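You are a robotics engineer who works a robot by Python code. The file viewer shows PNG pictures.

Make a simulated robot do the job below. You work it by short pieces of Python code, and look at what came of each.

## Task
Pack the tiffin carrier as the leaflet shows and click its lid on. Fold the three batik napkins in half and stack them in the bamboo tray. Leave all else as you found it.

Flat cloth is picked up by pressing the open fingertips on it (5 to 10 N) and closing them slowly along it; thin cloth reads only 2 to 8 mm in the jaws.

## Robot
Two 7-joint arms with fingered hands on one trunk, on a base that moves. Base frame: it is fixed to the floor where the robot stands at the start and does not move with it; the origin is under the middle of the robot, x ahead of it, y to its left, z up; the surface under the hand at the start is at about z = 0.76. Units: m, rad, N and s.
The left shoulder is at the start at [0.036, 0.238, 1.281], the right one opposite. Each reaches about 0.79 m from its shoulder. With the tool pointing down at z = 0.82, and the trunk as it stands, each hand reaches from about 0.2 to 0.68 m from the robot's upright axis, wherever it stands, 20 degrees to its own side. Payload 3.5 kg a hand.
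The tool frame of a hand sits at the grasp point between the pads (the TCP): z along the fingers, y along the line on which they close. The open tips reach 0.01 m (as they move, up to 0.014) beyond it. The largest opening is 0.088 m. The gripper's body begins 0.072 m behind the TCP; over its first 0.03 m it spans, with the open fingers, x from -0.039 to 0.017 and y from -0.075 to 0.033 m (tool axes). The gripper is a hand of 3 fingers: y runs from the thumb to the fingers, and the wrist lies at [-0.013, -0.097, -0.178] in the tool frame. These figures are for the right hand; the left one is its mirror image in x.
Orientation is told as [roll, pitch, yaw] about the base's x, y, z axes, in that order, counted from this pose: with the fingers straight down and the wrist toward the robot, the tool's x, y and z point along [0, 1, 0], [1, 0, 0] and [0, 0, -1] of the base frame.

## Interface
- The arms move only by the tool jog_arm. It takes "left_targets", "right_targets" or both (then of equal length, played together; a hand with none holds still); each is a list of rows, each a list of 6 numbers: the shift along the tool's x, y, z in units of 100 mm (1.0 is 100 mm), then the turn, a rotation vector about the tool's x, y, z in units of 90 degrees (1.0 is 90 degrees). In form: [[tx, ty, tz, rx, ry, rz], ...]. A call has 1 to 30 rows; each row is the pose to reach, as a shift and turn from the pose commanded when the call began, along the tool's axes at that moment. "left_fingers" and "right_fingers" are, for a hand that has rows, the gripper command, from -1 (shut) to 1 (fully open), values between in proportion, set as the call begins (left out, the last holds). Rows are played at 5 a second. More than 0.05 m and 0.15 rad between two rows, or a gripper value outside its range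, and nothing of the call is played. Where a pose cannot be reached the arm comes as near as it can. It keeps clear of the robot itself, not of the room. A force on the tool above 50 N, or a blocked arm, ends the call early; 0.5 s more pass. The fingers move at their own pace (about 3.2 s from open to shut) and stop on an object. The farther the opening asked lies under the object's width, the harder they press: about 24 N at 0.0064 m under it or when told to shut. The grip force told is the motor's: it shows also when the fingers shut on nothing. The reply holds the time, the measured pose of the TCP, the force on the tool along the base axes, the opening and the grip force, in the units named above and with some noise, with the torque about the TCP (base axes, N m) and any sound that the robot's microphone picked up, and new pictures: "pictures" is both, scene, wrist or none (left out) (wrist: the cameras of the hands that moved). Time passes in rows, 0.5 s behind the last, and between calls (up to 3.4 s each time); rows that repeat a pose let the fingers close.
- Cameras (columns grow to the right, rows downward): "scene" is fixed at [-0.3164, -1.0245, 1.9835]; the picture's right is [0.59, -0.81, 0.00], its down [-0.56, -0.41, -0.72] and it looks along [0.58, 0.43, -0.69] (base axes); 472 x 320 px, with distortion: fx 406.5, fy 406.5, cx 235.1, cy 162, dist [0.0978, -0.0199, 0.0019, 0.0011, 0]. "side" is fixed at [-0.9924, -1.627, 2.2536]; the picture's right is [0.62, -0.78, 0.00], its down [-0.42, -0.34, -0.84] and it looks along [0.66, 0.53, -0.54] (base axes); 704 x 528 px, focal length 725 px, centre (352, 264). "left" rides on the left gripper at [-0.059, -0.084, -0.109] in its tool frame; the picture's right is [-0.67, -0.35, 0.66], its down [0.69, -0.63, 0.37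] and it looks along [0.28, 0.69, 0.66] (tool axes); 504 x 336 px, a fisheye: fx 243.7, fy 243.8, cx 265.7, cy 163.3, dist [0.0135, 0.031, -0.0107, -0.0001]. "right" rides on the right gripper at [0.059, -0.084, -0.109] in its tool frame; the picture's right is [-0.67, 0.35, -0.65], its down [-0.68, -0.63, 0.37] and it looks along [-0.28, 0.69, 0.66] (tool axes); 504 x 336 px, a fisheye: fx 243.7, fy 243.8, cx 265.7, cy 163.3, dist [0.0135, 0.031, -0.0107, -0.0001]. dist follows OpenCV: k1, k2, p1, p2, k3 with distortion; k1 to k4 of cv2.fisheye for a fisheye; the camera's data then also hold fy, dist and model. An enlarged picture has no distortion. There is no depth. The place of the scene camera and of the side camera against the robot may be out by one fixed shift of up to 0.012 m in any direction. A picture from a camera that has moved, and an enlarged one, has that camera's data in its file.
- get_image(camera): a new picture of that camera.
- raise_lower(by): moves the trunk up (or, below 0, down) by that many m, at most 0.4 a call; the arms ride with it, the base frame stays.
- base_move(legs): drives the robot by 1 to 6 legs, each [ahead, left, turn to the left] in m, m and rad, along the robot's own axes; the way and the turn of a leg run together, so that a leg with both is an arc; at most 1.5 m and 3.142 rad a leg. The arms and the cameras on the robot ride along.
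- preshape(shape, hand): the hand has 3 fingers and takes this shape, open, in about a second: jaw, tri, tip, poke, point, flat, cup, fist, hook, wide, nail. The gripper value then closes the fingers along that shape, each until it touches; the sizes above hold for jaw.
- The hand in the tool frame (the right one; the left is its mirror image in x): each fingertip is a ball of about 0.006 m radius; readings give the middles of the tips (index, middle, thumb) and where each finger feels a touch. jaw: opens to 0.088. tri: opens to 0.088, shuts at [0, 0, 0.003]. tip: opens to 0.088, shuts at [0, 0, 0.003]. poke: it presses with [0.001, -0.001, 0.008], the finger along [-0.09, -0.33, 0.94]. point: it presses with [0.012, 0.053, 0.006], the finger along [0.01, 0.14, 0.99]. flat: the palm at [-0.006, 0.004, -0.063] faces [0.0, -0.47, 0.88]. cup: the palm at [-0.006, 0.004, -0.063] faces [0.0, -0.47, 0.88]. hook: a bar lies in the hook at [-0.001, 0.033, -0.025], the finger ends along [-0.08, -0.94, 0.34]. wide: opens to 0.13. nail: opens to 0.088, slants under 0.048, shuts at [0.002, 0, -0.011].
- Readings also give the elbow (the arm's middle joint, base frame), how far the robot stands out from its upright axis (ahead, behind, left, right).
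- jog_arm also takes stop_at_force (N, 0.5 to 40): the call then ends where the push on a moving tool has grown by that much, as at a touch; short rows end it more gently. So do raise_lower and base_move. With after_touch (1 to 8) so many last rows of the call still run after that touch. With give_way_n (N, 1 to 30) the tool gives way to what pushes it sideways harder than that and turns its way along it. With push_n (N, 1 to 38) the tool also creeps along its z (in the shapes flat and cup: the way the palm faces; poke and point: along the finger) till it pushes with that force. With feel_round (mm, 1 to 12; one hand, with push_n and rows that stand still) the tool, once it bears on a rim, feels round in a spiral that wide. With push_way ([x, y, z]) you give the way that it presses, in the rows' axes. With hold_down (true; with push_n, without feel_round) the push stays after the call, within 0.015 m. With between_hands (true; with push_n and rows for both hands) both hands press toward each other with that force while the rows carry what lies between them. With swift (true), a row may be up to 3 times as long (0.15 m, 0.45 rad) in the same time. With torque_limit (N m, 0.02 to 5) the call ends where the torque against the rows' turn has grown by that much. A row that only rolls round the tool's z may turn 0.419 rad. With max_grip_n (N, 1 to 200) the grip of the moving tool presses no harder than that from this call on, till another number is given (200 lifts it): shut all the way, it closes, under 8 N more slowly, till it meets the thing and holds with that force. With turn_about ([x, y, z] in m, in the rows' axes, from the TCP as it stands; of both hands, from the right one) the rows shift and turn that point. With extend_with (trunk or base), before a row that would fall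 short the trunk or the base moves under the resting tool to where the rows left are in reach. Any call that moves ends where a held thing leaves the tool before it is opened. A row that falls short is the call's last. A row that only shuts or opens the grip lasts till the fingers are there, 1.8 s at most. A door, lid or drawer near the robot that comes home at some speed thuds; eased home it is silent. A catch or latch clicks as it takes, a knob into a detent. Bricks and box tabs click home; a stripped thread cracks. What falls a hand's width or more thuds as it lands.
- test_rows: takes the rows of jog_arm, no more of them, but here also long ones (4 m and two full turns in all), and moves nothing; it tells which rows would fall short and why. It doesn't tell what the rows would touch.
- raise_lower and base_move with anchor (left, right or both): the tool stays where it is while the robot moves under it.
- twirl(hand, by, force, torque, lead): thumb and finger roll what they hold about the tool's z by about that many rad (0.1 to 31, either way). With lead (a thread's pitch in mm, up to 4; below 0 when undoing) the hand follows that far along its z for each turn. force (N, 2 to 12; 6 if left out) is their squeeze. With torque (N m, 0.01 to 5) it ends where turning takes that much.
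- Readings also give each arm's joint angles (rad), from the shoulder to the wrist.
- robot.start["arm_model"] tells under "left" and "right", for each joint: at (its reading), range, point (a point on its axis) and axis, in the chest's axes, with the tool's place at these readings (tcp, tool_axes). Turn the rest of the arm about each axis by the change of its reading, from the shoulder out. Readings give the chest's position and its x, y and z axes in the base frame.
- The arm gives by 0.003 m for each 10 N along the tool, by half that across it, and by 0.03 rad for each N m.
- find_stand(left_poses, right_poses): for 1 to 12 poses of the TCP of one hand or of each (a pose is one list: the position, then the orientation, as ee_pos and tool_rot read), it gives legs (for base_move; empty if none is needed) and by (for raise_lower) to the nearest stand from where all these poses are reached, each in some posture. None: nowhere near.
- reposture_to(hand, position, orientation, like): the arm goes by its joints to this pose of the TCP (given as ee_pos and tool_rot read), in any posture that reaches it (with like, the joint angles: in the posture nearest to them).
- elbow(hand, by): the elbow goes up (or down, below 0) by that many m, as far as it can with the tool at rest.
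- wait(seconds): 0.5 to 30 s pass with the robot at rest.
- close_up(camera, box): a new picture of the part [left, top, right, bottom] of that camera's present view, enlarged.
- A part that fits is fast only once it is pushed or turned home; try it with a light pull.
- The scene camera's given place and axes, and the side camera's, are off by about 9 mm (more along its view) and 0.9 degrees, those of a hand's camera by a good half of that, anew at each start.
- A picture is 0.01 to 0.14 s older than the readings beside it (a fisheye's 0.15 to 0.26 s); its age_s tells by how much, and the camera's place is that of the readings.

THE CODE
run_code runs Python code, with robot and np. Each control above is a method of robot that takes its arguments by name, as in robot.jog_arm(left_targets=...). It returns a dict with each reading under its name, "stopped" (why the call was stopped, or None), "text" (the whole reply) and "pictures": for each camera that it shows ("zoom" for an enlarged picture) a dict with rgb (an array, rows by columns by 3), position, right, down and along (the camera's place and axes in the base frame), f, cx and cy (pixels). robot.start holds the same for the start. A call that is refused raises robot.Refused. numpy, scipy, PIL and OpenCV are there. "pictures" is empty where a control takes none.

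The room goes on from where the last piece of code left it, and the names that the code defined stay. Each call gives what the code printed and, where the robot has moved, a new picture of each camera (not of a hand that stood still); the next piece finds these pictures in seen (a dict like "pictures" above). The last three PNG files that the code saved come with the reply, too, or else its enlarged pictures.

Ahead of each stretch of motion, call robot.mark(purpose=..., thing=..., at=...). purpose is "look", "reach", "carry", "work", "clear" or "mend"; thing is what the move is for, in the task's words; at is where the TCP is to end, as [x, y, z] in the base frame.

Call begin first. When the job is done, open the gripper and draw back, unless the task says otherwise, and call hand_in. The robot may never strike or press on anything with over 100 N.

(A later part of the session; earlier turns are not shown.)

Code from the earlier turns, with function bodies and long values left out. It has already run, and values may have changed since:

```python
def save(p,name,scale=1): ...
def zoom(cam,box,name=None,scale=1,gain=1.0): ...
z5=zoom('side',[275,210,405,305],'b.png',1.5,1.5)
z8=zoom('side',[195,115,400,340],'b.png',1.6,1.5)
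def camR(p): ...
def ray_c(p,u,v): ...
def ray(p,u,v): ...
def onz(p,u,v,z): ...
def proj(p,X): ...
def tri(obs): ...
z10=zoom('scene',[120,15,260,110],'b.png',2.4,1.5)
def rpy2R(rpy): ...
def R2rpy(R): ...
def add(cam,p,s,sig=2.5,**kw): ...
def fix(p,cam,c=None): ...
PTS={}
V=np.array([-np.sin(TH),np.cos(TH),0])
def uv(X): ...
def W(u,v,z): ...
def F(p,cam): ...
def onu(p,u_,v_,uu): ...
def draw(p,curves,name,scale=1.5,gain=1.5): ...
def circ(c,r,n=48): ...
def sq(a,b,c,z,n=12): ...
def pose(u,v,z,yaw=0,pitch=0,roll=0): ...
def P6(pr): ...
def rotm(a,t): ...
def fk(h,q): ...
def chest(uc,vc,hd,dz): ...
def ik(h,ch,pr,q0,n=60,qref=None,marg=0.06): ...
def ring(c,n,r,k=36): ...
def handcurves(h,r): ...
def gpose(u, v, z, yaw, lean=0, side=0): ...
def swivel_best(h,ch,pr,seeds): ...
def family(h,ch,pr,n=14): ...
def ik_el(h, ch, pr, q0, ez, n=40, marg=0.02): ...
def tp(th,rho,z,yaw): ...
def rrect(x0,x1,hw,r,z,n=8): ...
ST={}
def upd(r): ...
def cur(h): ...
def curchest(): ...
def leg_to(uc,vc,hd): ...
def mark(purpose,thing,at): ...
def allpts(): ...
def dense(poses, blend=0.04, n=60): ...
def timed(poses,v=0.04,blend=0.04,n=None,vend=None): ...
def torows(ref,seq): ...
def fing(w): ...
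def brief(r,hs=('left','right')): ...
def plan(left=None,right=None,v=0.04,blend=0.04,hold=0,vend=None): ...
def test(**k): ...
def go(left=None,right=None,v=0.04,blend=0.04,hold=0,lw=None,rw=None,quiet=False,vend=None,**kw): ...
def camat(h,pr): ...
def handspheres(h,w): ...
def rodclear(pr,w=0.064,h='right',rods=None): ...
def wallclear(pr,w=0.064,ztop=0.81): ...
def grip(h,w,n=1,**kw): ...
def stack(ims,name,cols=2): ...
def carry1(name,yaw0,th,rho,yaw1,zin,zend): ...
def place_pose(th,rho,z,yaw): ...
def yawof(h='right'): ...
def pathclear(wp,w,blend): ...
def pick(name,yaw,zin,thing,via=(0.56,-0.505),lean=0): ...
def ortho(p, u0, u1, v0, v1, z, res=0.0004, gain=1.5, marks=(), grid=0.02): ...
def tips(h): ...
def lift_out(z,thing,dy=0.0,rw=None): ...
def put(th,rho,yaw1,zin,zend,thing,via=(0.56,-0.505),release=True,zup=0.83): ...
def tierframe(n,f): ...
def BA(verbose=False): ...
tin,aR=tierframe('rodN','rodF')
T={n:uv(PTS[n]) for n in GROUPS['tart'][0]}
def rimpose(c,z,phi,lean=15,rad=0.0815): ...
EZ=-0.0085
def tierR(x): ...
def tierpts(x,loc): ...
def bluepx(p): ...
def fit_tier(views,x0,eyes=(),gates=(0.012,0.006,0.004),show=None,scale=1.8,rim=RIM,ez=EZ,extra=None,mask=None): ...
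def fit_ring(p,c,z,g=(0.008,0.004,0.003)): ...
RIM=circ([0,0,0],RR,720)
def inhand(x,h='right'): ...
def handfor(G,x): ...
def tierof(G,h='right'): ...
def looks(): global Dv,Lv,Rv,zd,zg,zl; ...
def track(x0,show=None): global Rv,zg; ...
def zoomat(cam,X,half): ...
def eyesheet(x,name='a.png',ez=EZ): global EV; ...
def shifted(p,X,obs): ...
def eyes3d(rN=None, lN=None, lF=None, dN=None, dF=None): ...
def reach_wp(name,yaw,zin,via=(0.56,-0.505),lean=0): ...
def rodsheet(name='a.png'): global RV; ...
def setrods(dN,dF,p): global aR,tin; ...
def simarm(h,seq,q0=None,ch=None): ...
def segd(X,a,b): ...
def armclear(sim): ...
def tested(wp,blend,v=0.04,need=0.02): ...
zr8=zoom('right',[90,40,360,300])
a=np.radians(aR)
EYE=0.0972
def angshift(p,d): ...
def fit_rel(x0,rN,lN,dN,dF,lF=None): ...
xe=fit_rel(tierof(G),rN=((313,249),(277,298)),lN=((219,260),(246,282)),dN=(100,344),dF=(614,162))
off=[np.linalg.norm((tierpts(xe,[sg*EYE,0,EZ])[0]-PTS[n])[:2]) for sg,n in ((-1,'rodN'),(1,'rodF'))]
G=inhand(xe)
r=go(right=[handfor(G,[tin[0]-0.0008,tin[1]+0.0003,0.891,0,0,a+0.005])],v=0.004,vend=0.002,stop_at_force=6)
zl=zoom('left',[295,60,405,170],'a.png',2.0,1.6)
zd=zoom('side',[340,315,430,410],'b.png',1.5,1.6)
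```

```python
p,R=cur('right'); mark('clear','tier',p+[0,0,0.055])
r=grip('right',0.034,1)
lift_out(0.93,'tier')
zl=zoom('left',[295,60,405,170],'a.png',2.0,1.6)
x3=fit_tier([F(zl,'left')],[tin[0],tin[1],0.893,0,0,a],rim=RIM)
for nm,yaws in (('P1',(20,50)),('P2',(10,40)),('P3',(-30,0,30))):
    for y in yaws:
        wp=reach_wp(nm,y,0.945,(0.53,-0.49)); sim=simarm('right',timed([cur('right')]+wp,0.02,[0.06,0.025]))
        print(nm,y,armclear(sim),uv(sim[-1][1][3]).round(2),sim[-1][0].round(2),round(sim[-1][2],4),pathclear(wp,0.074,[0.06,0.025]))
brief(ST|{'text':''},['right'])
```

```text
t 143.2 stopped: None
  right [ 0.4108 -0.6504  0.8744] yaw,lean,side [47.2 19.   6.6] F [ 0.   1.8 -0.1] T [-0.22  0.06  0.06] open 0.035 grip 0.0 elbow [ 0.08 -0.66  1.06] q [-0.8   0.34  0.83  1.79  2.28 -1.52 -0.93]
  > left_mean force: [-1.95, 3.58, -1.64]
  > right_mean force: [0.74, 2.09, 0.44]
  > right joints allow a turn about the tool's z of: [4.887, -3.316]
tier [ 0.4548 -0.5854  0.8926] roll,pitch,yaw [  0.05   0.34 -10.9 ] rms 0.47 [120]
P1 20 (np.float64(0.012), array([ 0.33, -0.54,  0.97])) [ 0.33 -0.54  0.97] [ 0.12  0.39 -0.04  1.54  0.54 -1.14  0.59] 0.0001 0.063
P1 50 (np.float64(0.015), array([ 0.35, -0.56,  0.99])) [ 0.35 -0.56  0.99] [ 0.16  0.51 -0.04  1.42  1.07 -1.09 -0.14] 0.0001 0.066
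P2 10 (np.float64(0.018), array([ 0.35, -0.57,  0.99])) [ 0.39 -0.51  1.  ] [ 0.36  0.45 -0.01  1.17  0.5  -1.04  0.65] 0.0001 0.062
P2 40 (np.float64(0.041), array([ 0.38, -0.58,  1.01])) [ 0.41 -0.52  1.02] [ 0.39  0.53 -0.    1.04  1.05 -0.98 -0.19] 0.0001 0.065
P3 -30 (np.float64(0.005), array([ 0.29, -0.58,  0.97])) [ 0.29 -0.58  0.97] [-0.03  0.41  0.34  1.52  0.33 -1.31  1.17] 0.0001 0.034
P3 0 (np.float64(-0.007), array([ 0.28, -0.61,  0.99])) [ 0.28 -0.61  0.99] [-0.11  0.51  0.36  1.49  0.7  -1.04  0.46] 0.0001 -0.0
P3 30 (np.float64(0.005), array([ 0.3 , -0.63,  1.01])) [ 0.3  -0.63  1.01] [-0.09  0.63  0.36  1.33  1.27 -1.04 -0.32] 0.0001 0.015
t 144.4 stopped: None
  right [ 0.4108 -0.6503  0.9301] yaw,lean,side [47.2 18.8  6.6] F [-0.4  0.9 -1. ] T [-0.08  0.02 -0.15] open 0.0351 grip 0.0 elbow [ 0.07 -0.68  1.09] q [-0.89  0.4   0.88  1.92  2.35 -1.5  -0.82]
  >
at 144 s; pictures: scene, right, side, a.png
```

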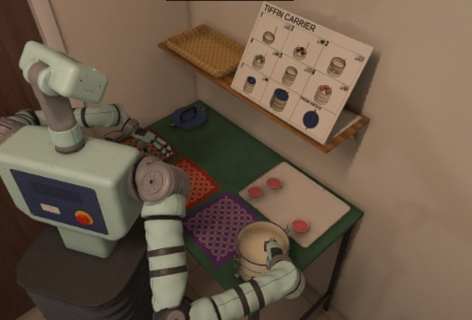

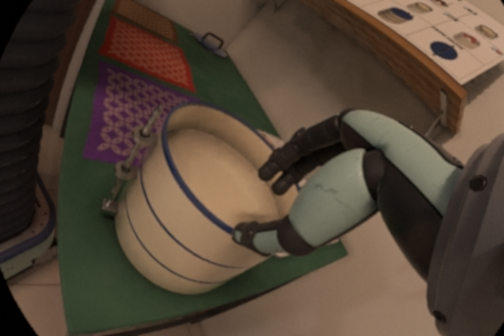

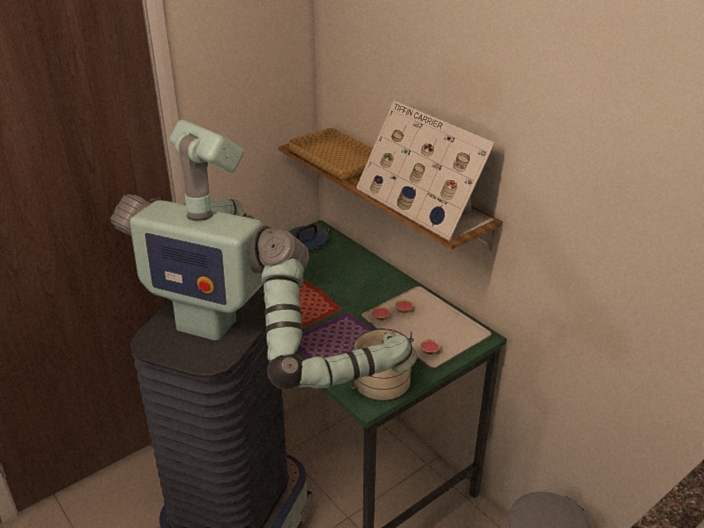

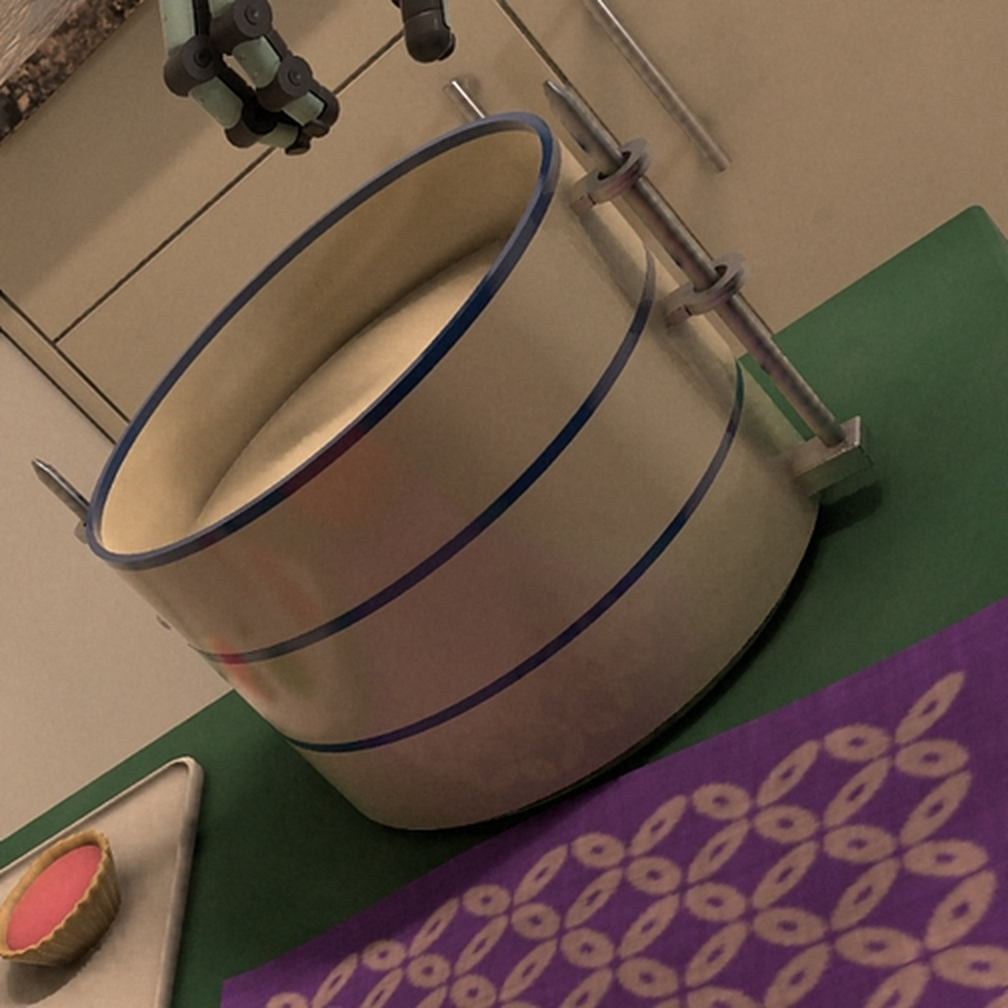

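```python
ZTOP=0.897
def armclear(sim):
    best=(9,None); obs=np.vstack([PTS['rodN'],PTS['rodF'],circ(W(tin[0],tin[1],ZTOP),0.085,24)])
    def sd(a,b):
        t=np.clip((obs-a)@(b-a)/((b-a)@(b-a)),0,1); return np.linalg.norm(obs-a-t[:,None]*(b-a),axis=1).min()
    for q,P,ep,er in sim:
        c=min(sd(P[1],P[3])-0.06,np.linalg.norm(obs-P[3],axis=1).min()-0.062,sd(P[3],P[5])-0.05)
        if c<best[0]: best=(round(float(c),3),uv(P[3]).round(2))
    return best
def stackclear(wp,blend,w=0.074):
    # hand (and a held tart) against the outside of the stack, for poses outside it
    s=handspheres('right',w); s=np.vstack([s,[0,0,-0.005,0.02],[0.015,0,-0.005,0.017],[-0.015,0,-0.005,0.017]]); best=9
    for pr in timed([cur('right')]+wp,0.01,blend):
        c=uv(pr[0])
        if np.hypot(c[0]-tin[0],c[1]-tin[1])<0.05: continue
        X=uv(pr[0]+s[:,:3]@pr[1].T); dr=np.maximum(np.hypot(X[:,0]-tin[0],X[:,1]-tin[1])-0.085,0); dz=np.maximum(X[:,2]-ZTOP,0)
        best=min(best,(np.hypot(dr,dz)-s[:,3]).min())
    return round(float(best),3)
def pathclear(wp,w,blend): return min(min(rodclear(p,w).min() for p in timed([cur('right')]+wp,0.01,blend)),stackclear(wp,blend,w))
ZP3=0.7808+0.0862
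r=pick('P2',40,0.95,'pink tart',via=(0.53,-0.49))
assert 0.04<r['right_opening']<0.052 and 'leant' not in r['text']
r=put(186,0.041,77,0.94,ZP3,'pink tart',via=(0.55,-0.47),zup=0.86)
z=zoom('right',[100,60,400,336],'a.png',1.6,1.4)
```

```text
rod clearance 0.017
arm clearance (0.042, array([ 0.38, -0.58,  1.02])) end elbow [ 0.41 -0.52  1.02] max err 0.0001 0.0
t 149.2 stopped: None
  right [ 0.7424 -0.3634  0.7756] yaw,lean,side [40.2 -0.2  0.1] F [0.6 0.3 1.1] T [-0.21  0.14  0.18] open 0.0727 grip 0.1 elbow [ 0.41 -0.53  1.01] q [ 0.38  0.54 -0.    1.08  1.05 -1.   -0.16]
  > right joints allow a turn about the tool's z of: [1.92, -0.698]
miss 0.0009
t 150.4 stopped: None
  right [ 0.7419 -0.3633  0.7755] yaw,lean,side [40.2 -0.2  0.1] F [0.3 0.2 1.4] T [-0.22  0.09  0.13] open 0.0442 grip 4.0 elbow [ 0.41 -0.53  1.01] q [ 0.37  0.54 -0.    1.08  1.05 -1.   -0.16]
  > left_mean force: [-0.99, 2.05, -0.4]
  > right_mean force: [0.34, 0.13, 1.32]
  > right_touch: [[0.0041, 0.0283, -0.0068], [-0.0089, 0.0245, 0.0009], [0.0, -0.0269, -0.0078]]
  > right joints allow a turn about the tool's z of: [1.92, -0.698]
rod clearance 0.03
arm clearance (0.05, array([ 0.41, -0.53,  1.02])) end elbow [ 0.12 -0.7   1.07] max err 0.0001 0.0
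t 154.8 stopped: None
  right [ 0.4154 -0.5885  0.8666] yaw,lean,side [77.  -0.  -0.2] F [0.4 0.5 5. ] T [-0.19  0.05  0.09] open 0.0384 grip 1.0 elbow [ 0.12 -0.7   1.07] q [-0.77  0.54  0.6   2.05  1.95 -1.6  -0.84]
  > right_touch: [[0.0079, 0.0262, 0.0072], [-0.0069, 0.0242, 0.0072], [0.0026, -0.0282, -0.0015]]
  > right joints allow a turn about the tool's z of: [1.222, -3.316]
miss [-0.0002 -0.0003 -0.0004]
t 156.6 stopped: None
  right [ 0.4153 -0.5881  0.867 ] yaw,lean,side [77.  -0.1 -0.2] F [1.4 0.1 1.1] T [-0.21  0.14  0.12] open 0.0699 grip 0.1 elbow [ 0.12 -0.7   1.07] q [-0.77  0.54  0.6   2.05  1.95 -1.6  -0.83]
  > left_mean force: [-0.71, 2.14, -0.18]
  > right_mean force: [1.25, -0.11, 1.18]
  > right joints allow a turn about the tool's z of: [1.396, -3.316]
at 157 s; pictures: scene, right, side, a.png
```

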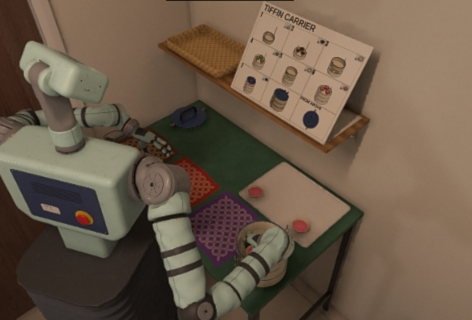

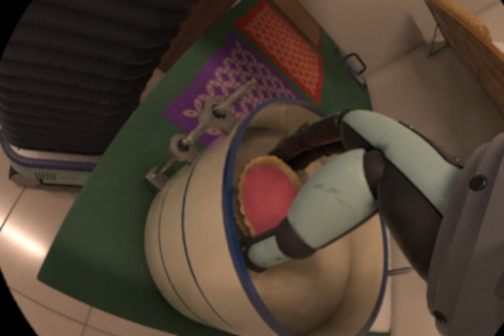

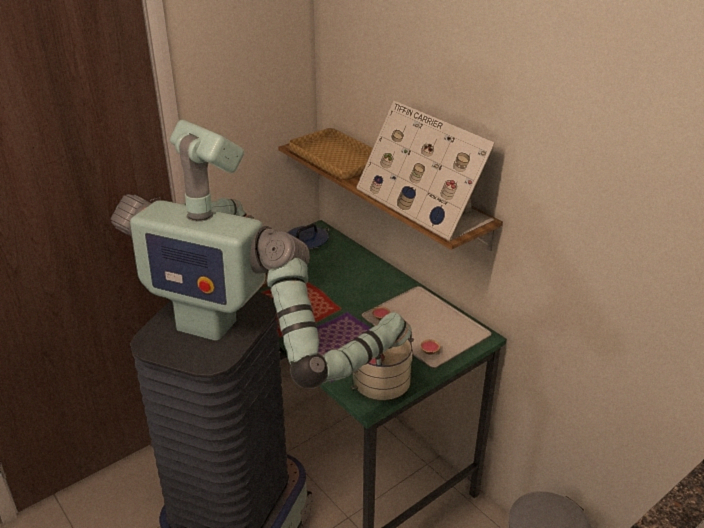

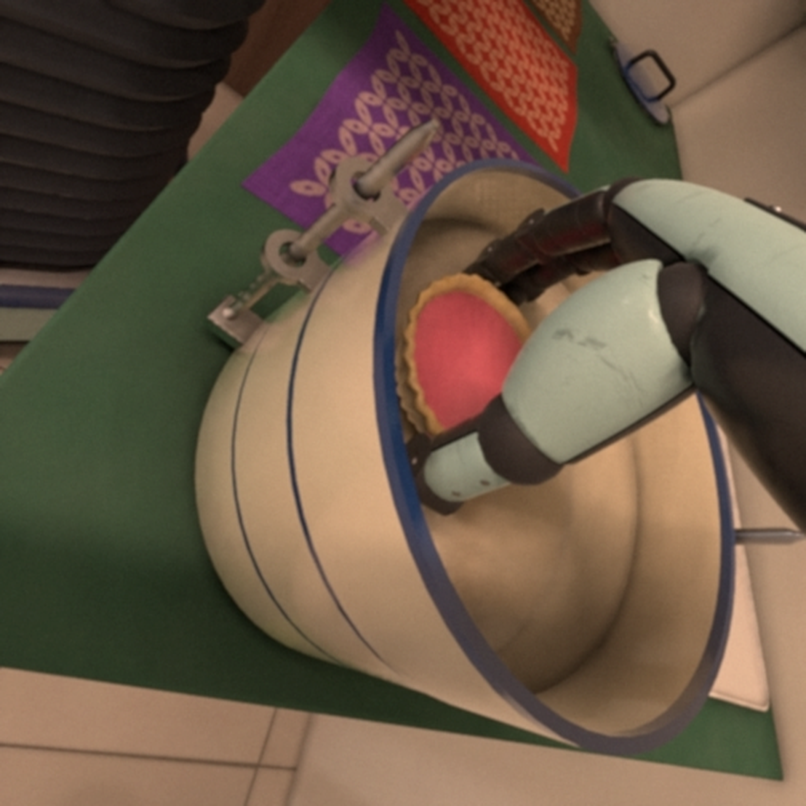

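```python
ZP3=0.869
p,R=cur('right'); mark('clear','pink tart',p+[0,0,0.068])
r=upd(robot.raise_lower(by=0.068)); brief(r); print(ST['chest position'],ST['trunk travel left (down, up)'])
def reach_wp(name,yaw,zin,via=(0.56,-0.505),lean=0,zpre=0.825):
    t=T[name].copy(); y0=yawof(); t[:2]+=0.002*np.array([-np.sin(np.radians(yaw)),np.cos(np.radians(yaw))])
    return [gpose(via[0],via[1],zin,(y0+yaw)/2),gpose(t[0],t[1],ZPRE.get(name,zpre),yaw,lean),gpose(t[0],t[1],0.7755,yaw,lean)]
ZPRE={'P3':0.88}
for nm,yaws,via in (('P1',(20,50,70),(0.53,-0.48)),('P3',(-60,-45,-30,30,45),(0.59,-0.53))):
    for y in yaws:
        wp=reach_wp(nm,y,0.955,via); sim=simarm('right',timed([cur('right')]+wp,0.02,[0.06,0.025]))
        print(nm,y,armclear(sim),uv(sim[-1][1][3]).round(2),sim[-1][0].round(2),round(sim[-1][2],4),pathclear(wp,0.074,[0.06,0.025]))
```

```text
t 158.0 stopped: None
  left [ 0.3792 -0.1406  1.0781] yaw,lean,side [-63.8  24.3  -0.3] F [ 0.3  0.3 -0.6] T [-0.06  0.07 -0.08] open 0.0876 grip 0.1 elbow [0.1  0.2  1.19] q [ 0.87  0.77 -1.07  2.04  1.78 -0.75 -0.34]
  right [ 0.4146 -0.5887  0.9335] yaw,lean,side [77.  -0.1 -0.1] F [-0.9  0.4 -0.6] T [-0.05 -0.06  0.03] open 0.0699 grip 0.1 elbow [ 0.15 -0.76  1.22] q [-0.93  0.87  0.39  2.02  1.97 -1.13 -0.98]
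[0.0004, -0.2909, 1.3185] [-0.391, 0.063]
P1 20 (0.06, array([ 0.33, -0.52,  1.05])) [ 0.33 -0.52  1.05] [ 0.17  0.38 -0.14  1.2   0.43 -0.82  0.53] 0.0001 0.033
P1 50 (0.058, array([ 0.37, -0.55,  1.07])) [ 0.37 -0.55  1.07] [ 0.24  0.53 -0.26  1.06  1.15 -0.75 -0.36] 0.0001 0.033
P1 70 (0.07, array([ 0.4 , -0.53,  1.08])) [ 0.4  -0.53  1.08] [ 0.34  0.55 -0.25  0.87  1.55 -0.93 -0.91] 0.0002 0.033
P3 -60 (0.035, array([ 0.34, -0.54,  1.05])) [ 0.34 -0.54  1.05] [ 0.16  0.39  0.21  1.06  0.09 -1.38  1.85] 0.0001 0.032
P3 -45 (0.026, array([ 0.32, -0.56,  1.05])) [ 0.32 -0.56  1.05] [ 0.08  0.44  0.16  1.14  0.14 -1.21  1.6 ] 0.0001 0.032
P3 -30 (0.018, array([ 0.31, -0.58,  1.06])) [ 0.31 -0.58  1.06] [ 0.01  0.49  0.13  1.19  0.21 -1.02  1.3 ] 0.0001 0.028
P3 30 (0.009, array([ 0.33, -0.63,  1.09])) [ 0.33 -0.63  1.09] [-0.    0.72  0.01  0.97  1.48 -0.67 -0.6 ] 0.0002 -0.005
P3 45 (0.026, array([ 0.36, -0.62,  1.1 ])) [ 0.36 -0.62  1.1 ] [ 0.08  0.73  0.06  0.8   1.75 -0.89 -1.02] 0.0 -0.014
at 158 s; pictures: scene, right, left, side
```

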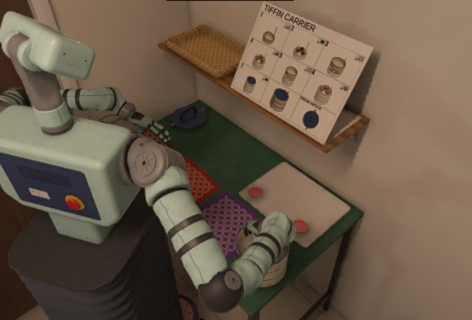

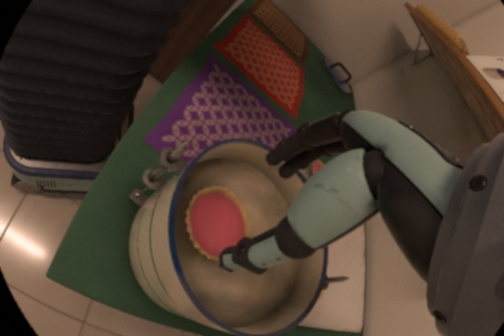

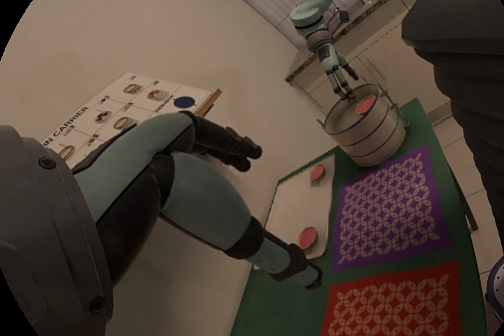

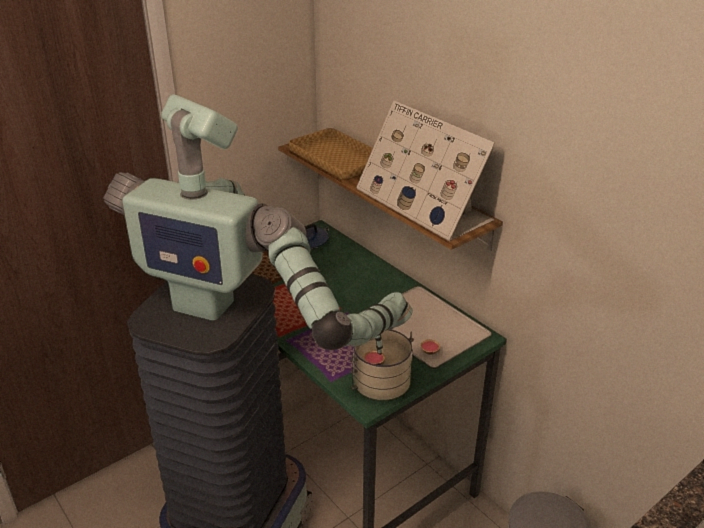

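```python
r=pick('P1',50,0.955,'pink tart',via=(0.53,-0.48))
assert 0.04<r['right_opening']<0.052 and 'leant' not in r['text']
r=put(306,0.042,54,0.94,ZP3,'pink tart',via=(0.55,-0.47),zup=0.87)
z=zoom('right',[100,60,400,336],'a.png',1.6,1.4)
```

```text
rod clearance 0.033
arm clearance (0.058, array([ 0.37, -0.55,  1.07])) end elbow [ 0.37 -0.55  1.07] max err 0.0001 0.0
t 161.7 stopped: None
  right [ 0.6572 -0.3439  0.777 ] yaw,lean,side [50.2  0.1 -0.1] F [0.9 1.3 1.9] T [-0.27  0.18  0.06] open 0.0753 grip 0.1 elbow [ 0.37 -0.55  1.07] q [ 0.23  0.55 -0.27  1.11  1.13 -0.76 -0.32]
  > right joints allow a turn about the tool's z of: [2.269, -0.873]
miss 0.0018
t 163.0 stopped: None
  right [ 0.6571 -0.3441  0.7771] yaw,lean,side [50.1  0.1 -0.1] F [0.8 1.3 2.1] T [-0.28  0.18  0.09] open 0.0498 grip 3.5 elbow [ 0.37 -0.55  1.07] q [ 0.22  0.55 -0.27  1.12  1.13 -0.76 -0.32]
  > left_mean force: [0.16, -0.21, -0.34]
  > right_mean force: [1.11, 1.12, 1.87]
  > right_touch: [[0.0046, 0.0284, -0.0056], [-0.0082, 0.0251, 0.0009], [0.0007, -0.0291, -0.0069]]
  > right joints allow a turn about the tool's z of: [2.269, -0.873]
rod clearance 0.028
arm clearance (0.063, array([ 0.37, -0.55,  1.07])) end elbow [ 0.17 -0.73  1.17] max err 0.0001 0.0
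t 167.3 stopped: None
  right [ 0.4812 -0.6179  0.8685] yaw,lean,side [53.7 -0.   0.1] F [1.5 0.8 1.4] T [-0.27  0.27  0.14] open 0.0396 grip 4.0 elbow [ 0.17 -0.73  1.16] q [-0.72  0.78  0.31  1.74  1.78 -0.95 -0.82]
  > right_touch: [[0.0048, 0.0241, -0.005], [-0.0091, 0.0207, 0.0011], [-0.0007, -0.0244, -0.0074]]
  > right joints allow a turn about the tool's z of: [1.92, -4.014]
miss [ 0.      0.     -0.0005]
t 168.7 stopped: None
  right [ 0.4811 -0.6179  0.8687] yaw,lean,side [53.7 -0.   0.1] F [1.4 0.8 1.7] T [-0.28  0.28  0.13] open 0.0697 grip 0.1 elbow [ 0.17 -0.73  1.16] q [-0.72  0.78  0.31  1.74  1.78 -0.95 -0.82]
  > left_mean force: [-0.21, -0.13, -0.74]
  > right_mean force: [1.5, 0.49, 1.47]
  > right joints allow a turn about the tool's z of: [1.92, -4.014]
at 169 s; pictures: scene, right, side, a.png
```

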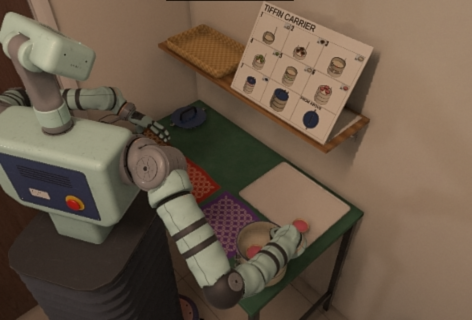

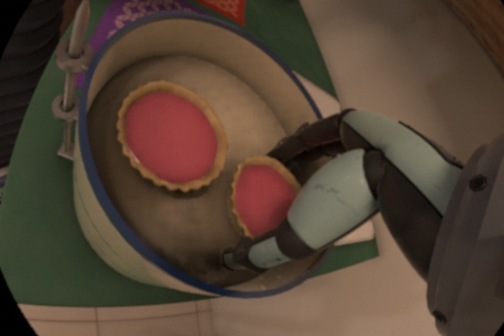

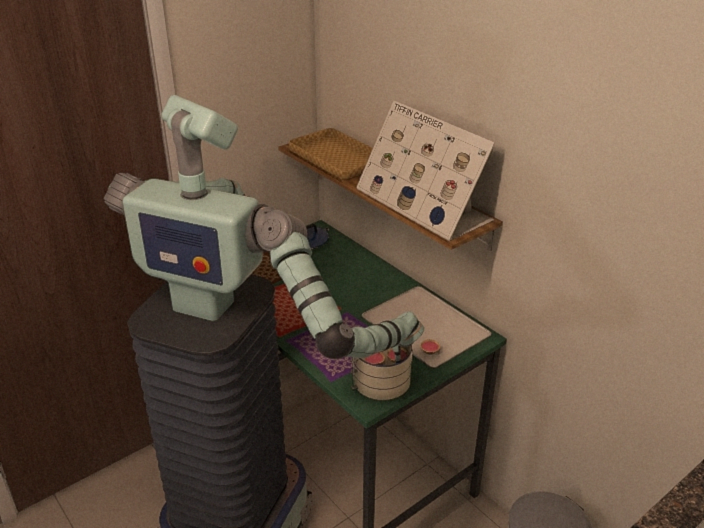

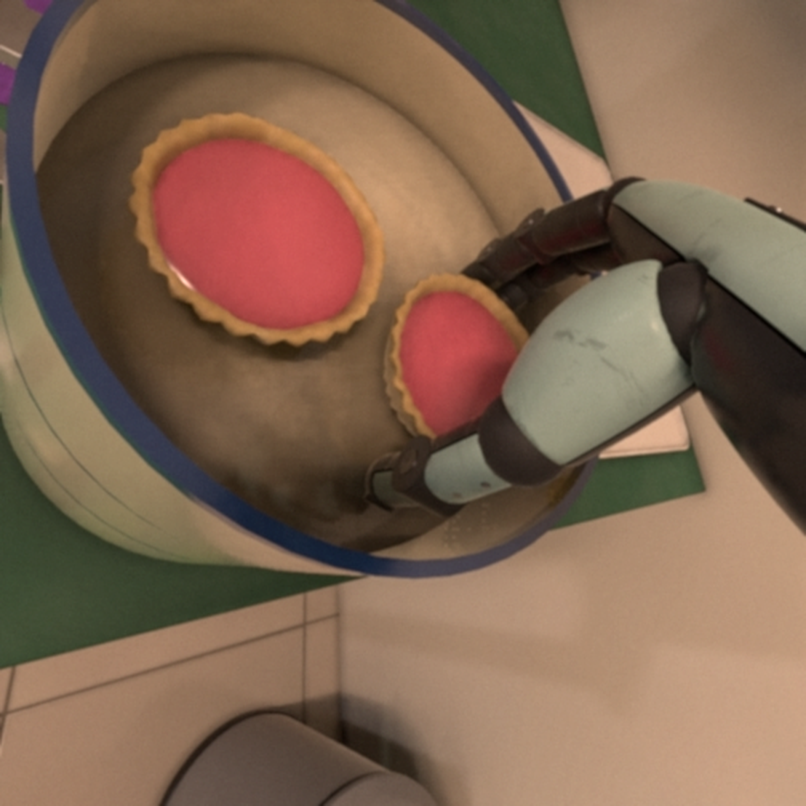

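```python
lift_out(0.935,'pink tart')
ZPRE={'P3':0.88}
for y in (-70,-60,-50):
    wp=reach_wp('P3',y,0.955,(0.59,-0.53)); sim=simarm('right',timed([cur('right')]+wp,0.02,[0.06,0.025]))
    print(y,armclear(sim),uv(sim[-1][1][3]).round(2),sim[-1][0].round(2),round(sim[-1][2],4),pathclear(wp,0.074,[0.06,0.025]),len(timed([cur('right')]+wp,0.04,[0.06,0.025],vend=0.005)))
```

```text
-70 (0.043, array([ 0.35, -0.53,  1.05])) [ 0.35 -0.53  1.05] [ 0.22  0.39  0.22  0.99  0.1  -1.49  2.03] 0.0001 0.023 24
-60 (0.035, array([ 0.34, -0.54,  1.05])) [ 0.34 -0.54  1.05] [ 0.16  0.42  0.17  1.07  0.13 -1.39  1.88] 0.0001 0.023 23
-50 (0.029, array([ 0.33, -0.56,  1.05])) [ 0.33 -0.56  1.05] [ 0.1   0.45  0.14  1.13  0.15 -1.28  1.71] 0.0001 0.024 22
at 170 s; pictures: scene, right, side
```

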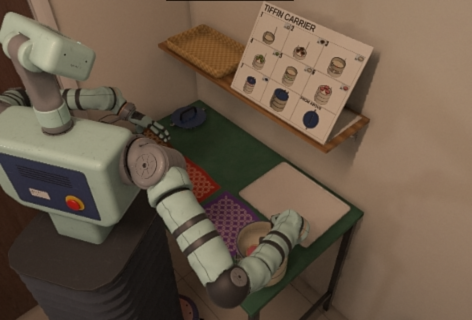

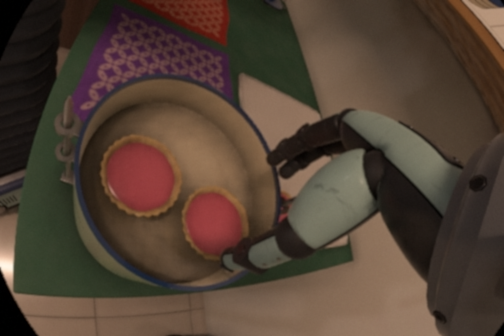

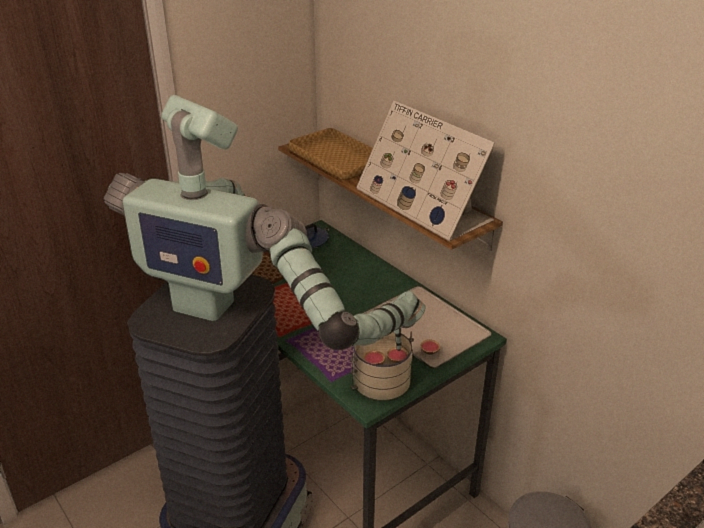

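```python
r=pick('P3',-60,0.955,'pink tart',via=(0.59,-0.53))
assert 0.04<r['right_opening']<0.052 and 'leant' not in r['text']
r=put(66,0.041,-31,0.94,ZP3,'pink tart',via=(0.60,-0.525),zup=0.90)
z=zoom('right',[100,60,400,336],'a.png',1.6,1.4)
zd=zoom('side',[340,315,430,410],'b.png',1.5,1.6)
```

```text
rod clearance 0.023
arm clearance (0.035, array([ 0.34, -0.54,  1.05])) end elbow [ 0.34 -0.54  1.05] max err 0.0001 0.0
t 174.9 stopped: None
  right [ 0.6647 -0.573   0.7757] yaw,lean,side [-59.7  -0.2   0. ] F [1.6 1.  1.7] T [ 0.    0.38 -0.1 ] open 0.0756 grip 0.0 elbow [ 0.34 -0.54  1.05] q [ 0.14  0.4   0.19  1.1   0.12 -1.4   1.86]
  > right joints allow a turn about the tool's z of: [0.873, -1.222]
miss 0.001
t 176.2 stopped: None
  right [ 0.6647 -0.5729  0.7759] yaw,lean,side [-59.7  -0.2   0. ] F [1.4 0.9 1.9] T [ 0.03  0.39 -0.08] open 0.0482 grip 4.5 elbow [ 0.34 -0.54  1.05] q [ 0.14  0.4   0.2   1.1   0.12 -1.41  1.86]
  > left_mean force: [-0.41, 0.44, -0.61]
  > right_mean force: [1.75, 0.7, 1.82]
  > right_touch: [[0.0039, 0.0304, -0.0071], [-0.008, 0.0237, 0.0017], [0.0001, -0.0296, -0.0078]]
  > right joints allow a turn about the tool's z of: [0.873, -1.222]
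rod clearance 0.029
arm clearance (0.04, array([ 0.34, -0.54,  1.05])) end elbow [ 0.12 -0.62  1.07] max err 0.0 0.0
t 180.0 stopped: None
  right [ 0.4732 -0.5461  0.8684] yaw,lean,side [-31.2   0.1   0.1] F [0.9 1.7 0.3] T [-0.19  0.22  0.05] open 0.0399 grip 3.9 elbow [ 0.12 -0.62  1.07] q [-0.59  0.31  0.1   2.16  0.23 -1.48  1.52]
  > right_touch: [[0.0044, 0.0238, -0.0033], [-0.0082, 0.0197, 0.0007], [-0.0008, -0.0271, -0.0078]]
  > right joints allow a turn about the tool's z of: [0.873, -5.585]
miss [ 0.0001  0.0004 -0.0006]
t 181.4 stopped: None
  right [ 0.4731 -0.5461  0.8686] yaw,lean,side [-31.2   0.1   0.1] F [0.9 1.6 0.5] T [-0.19  0.26  0.04] open 0.0692 grip 0.1 elbow [ 0.12 -0.62  1.07] q [-0.59  0.31  0.1   2.16  0.23 -1.48  1.52]
  > left_mean force: [0.09, 0.68, -0.96]
  > right_mean force: [1.15, 1.37, 0.31]
  > right joints allow a turn about the tool's z of: [0.873, -5.585]
at 181 s; pictures: scene, right, side, a.png, b.png
```

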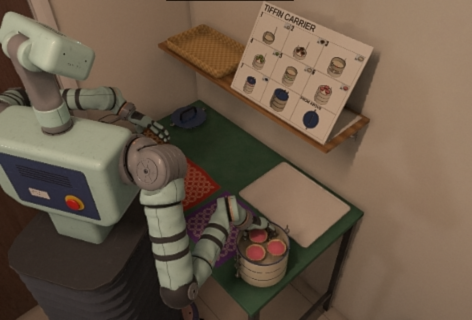

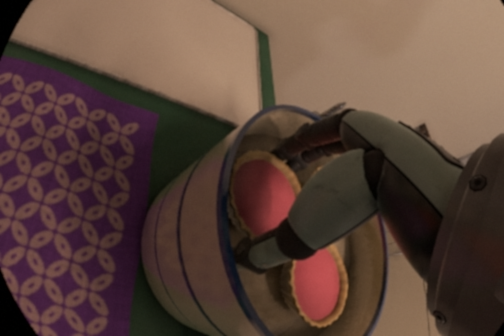

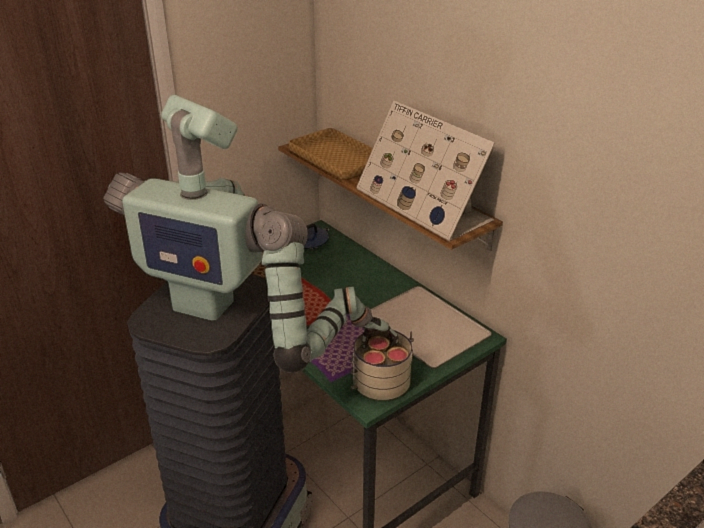

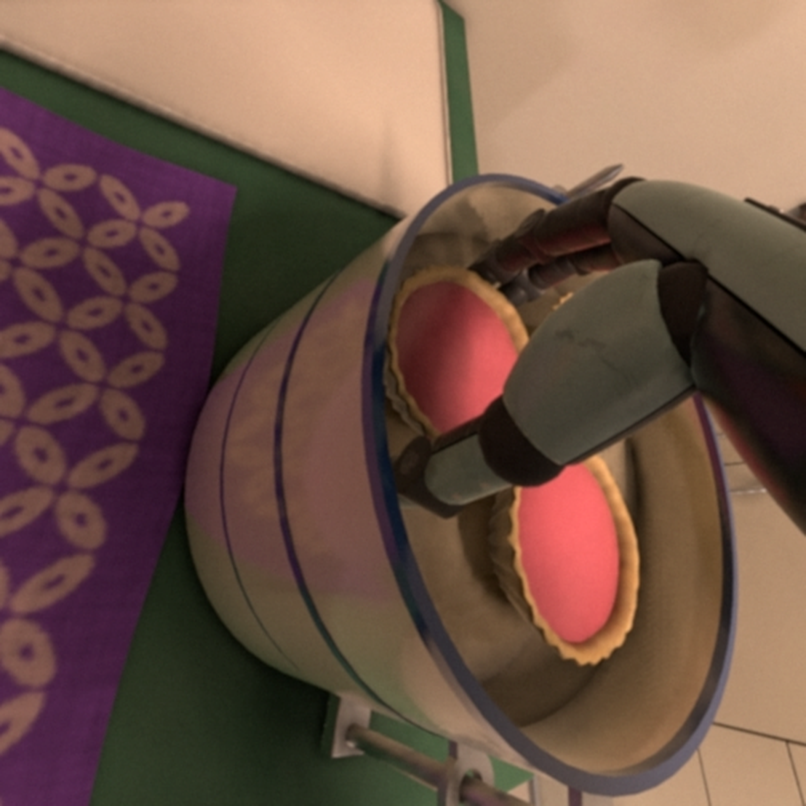

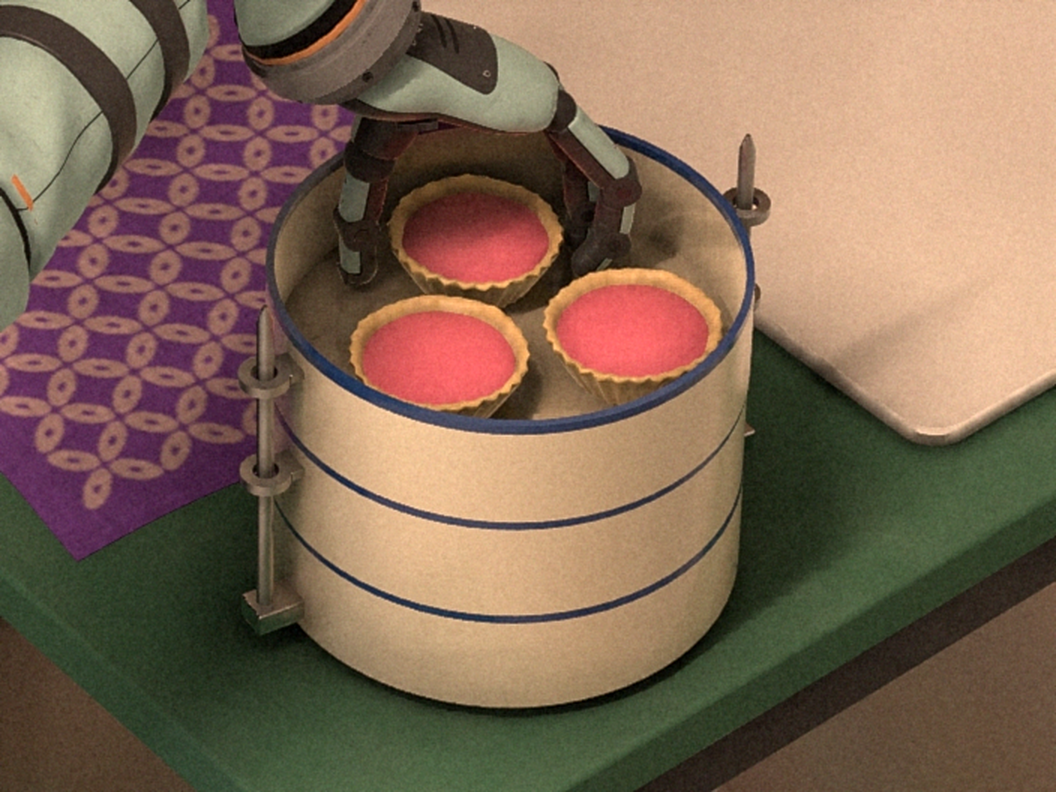

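```python
lift_out(0.95,'pink tart')
zlid=zoom('side',[270,205,350,265]); SL=F(zlid,'side')
cL,aL=tierframe('lidN','lidF'); print(cL,aL)
def onv(p,u_,v_,vv):
    o,d=ray(p,u_,v_); return uv(o+d*(vv-o@V)/(d@V))
s5=F(z5,'side')
for nm,(a_,b_) in dict(postN=(182,245),postF=(334,187),barN=(215,170),barF=(305,138)).items(): print(nm,onv(s5,a_/1.5,b_/1.5,cL[1]))
for nm,(a_,b_) in dict(cornerN=(615,180),cornerF=(697,255),mid=(657,213)).items(): print(nm,onv(F(zr8,'right'),a_/1.8,b_/1.8,cL[1]))
s10=F(z10,'scene'); s8=F(z8,'side'); zb=zoom('side',[270,90,420,215]); SB=F(zb,'side')
print('board BL',uv(onz(s10,894/2.4,573/2.4,1.168)), uv(tri([(s10,894/2.4,573/2.4),(s8,786/1.6,273/1.6)])[0]))
draw(SL,[circ(W(cL[0],cL[1],0.770),0.085),PTS['lidN'][None],PTS['lidF'][None]],'a.png',1.6)
save(np.clip(zb['rgb']*1.5,0,255).astype(np.uint8),'b.png',1.6)
zq=zoom('left',[0,40,260,220],'c.png',2.0,1.6)
```

```text
[0.7661 0.2263 0.7703] -1.191621651258306
postN [0.72   0.2263 0.776 ]
postF [0.8107 0.2263 0.7745]
barN [0.7411 0.2263 0.8099]
barF [0.7944 0.2263 0.8081]
cornerN [0.7276 0.2263 0.8067]
cornerF [0.8021 0.2263 0.8085]
mid [0.761  0.2263 0.81  ]
board BL [ 0.6931 -0.1712  1.168 ] [ 0.6973 -0.1673  1.1643]
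at 183 s; pictures: scene, right, side, a.png, b.png, c.png
```

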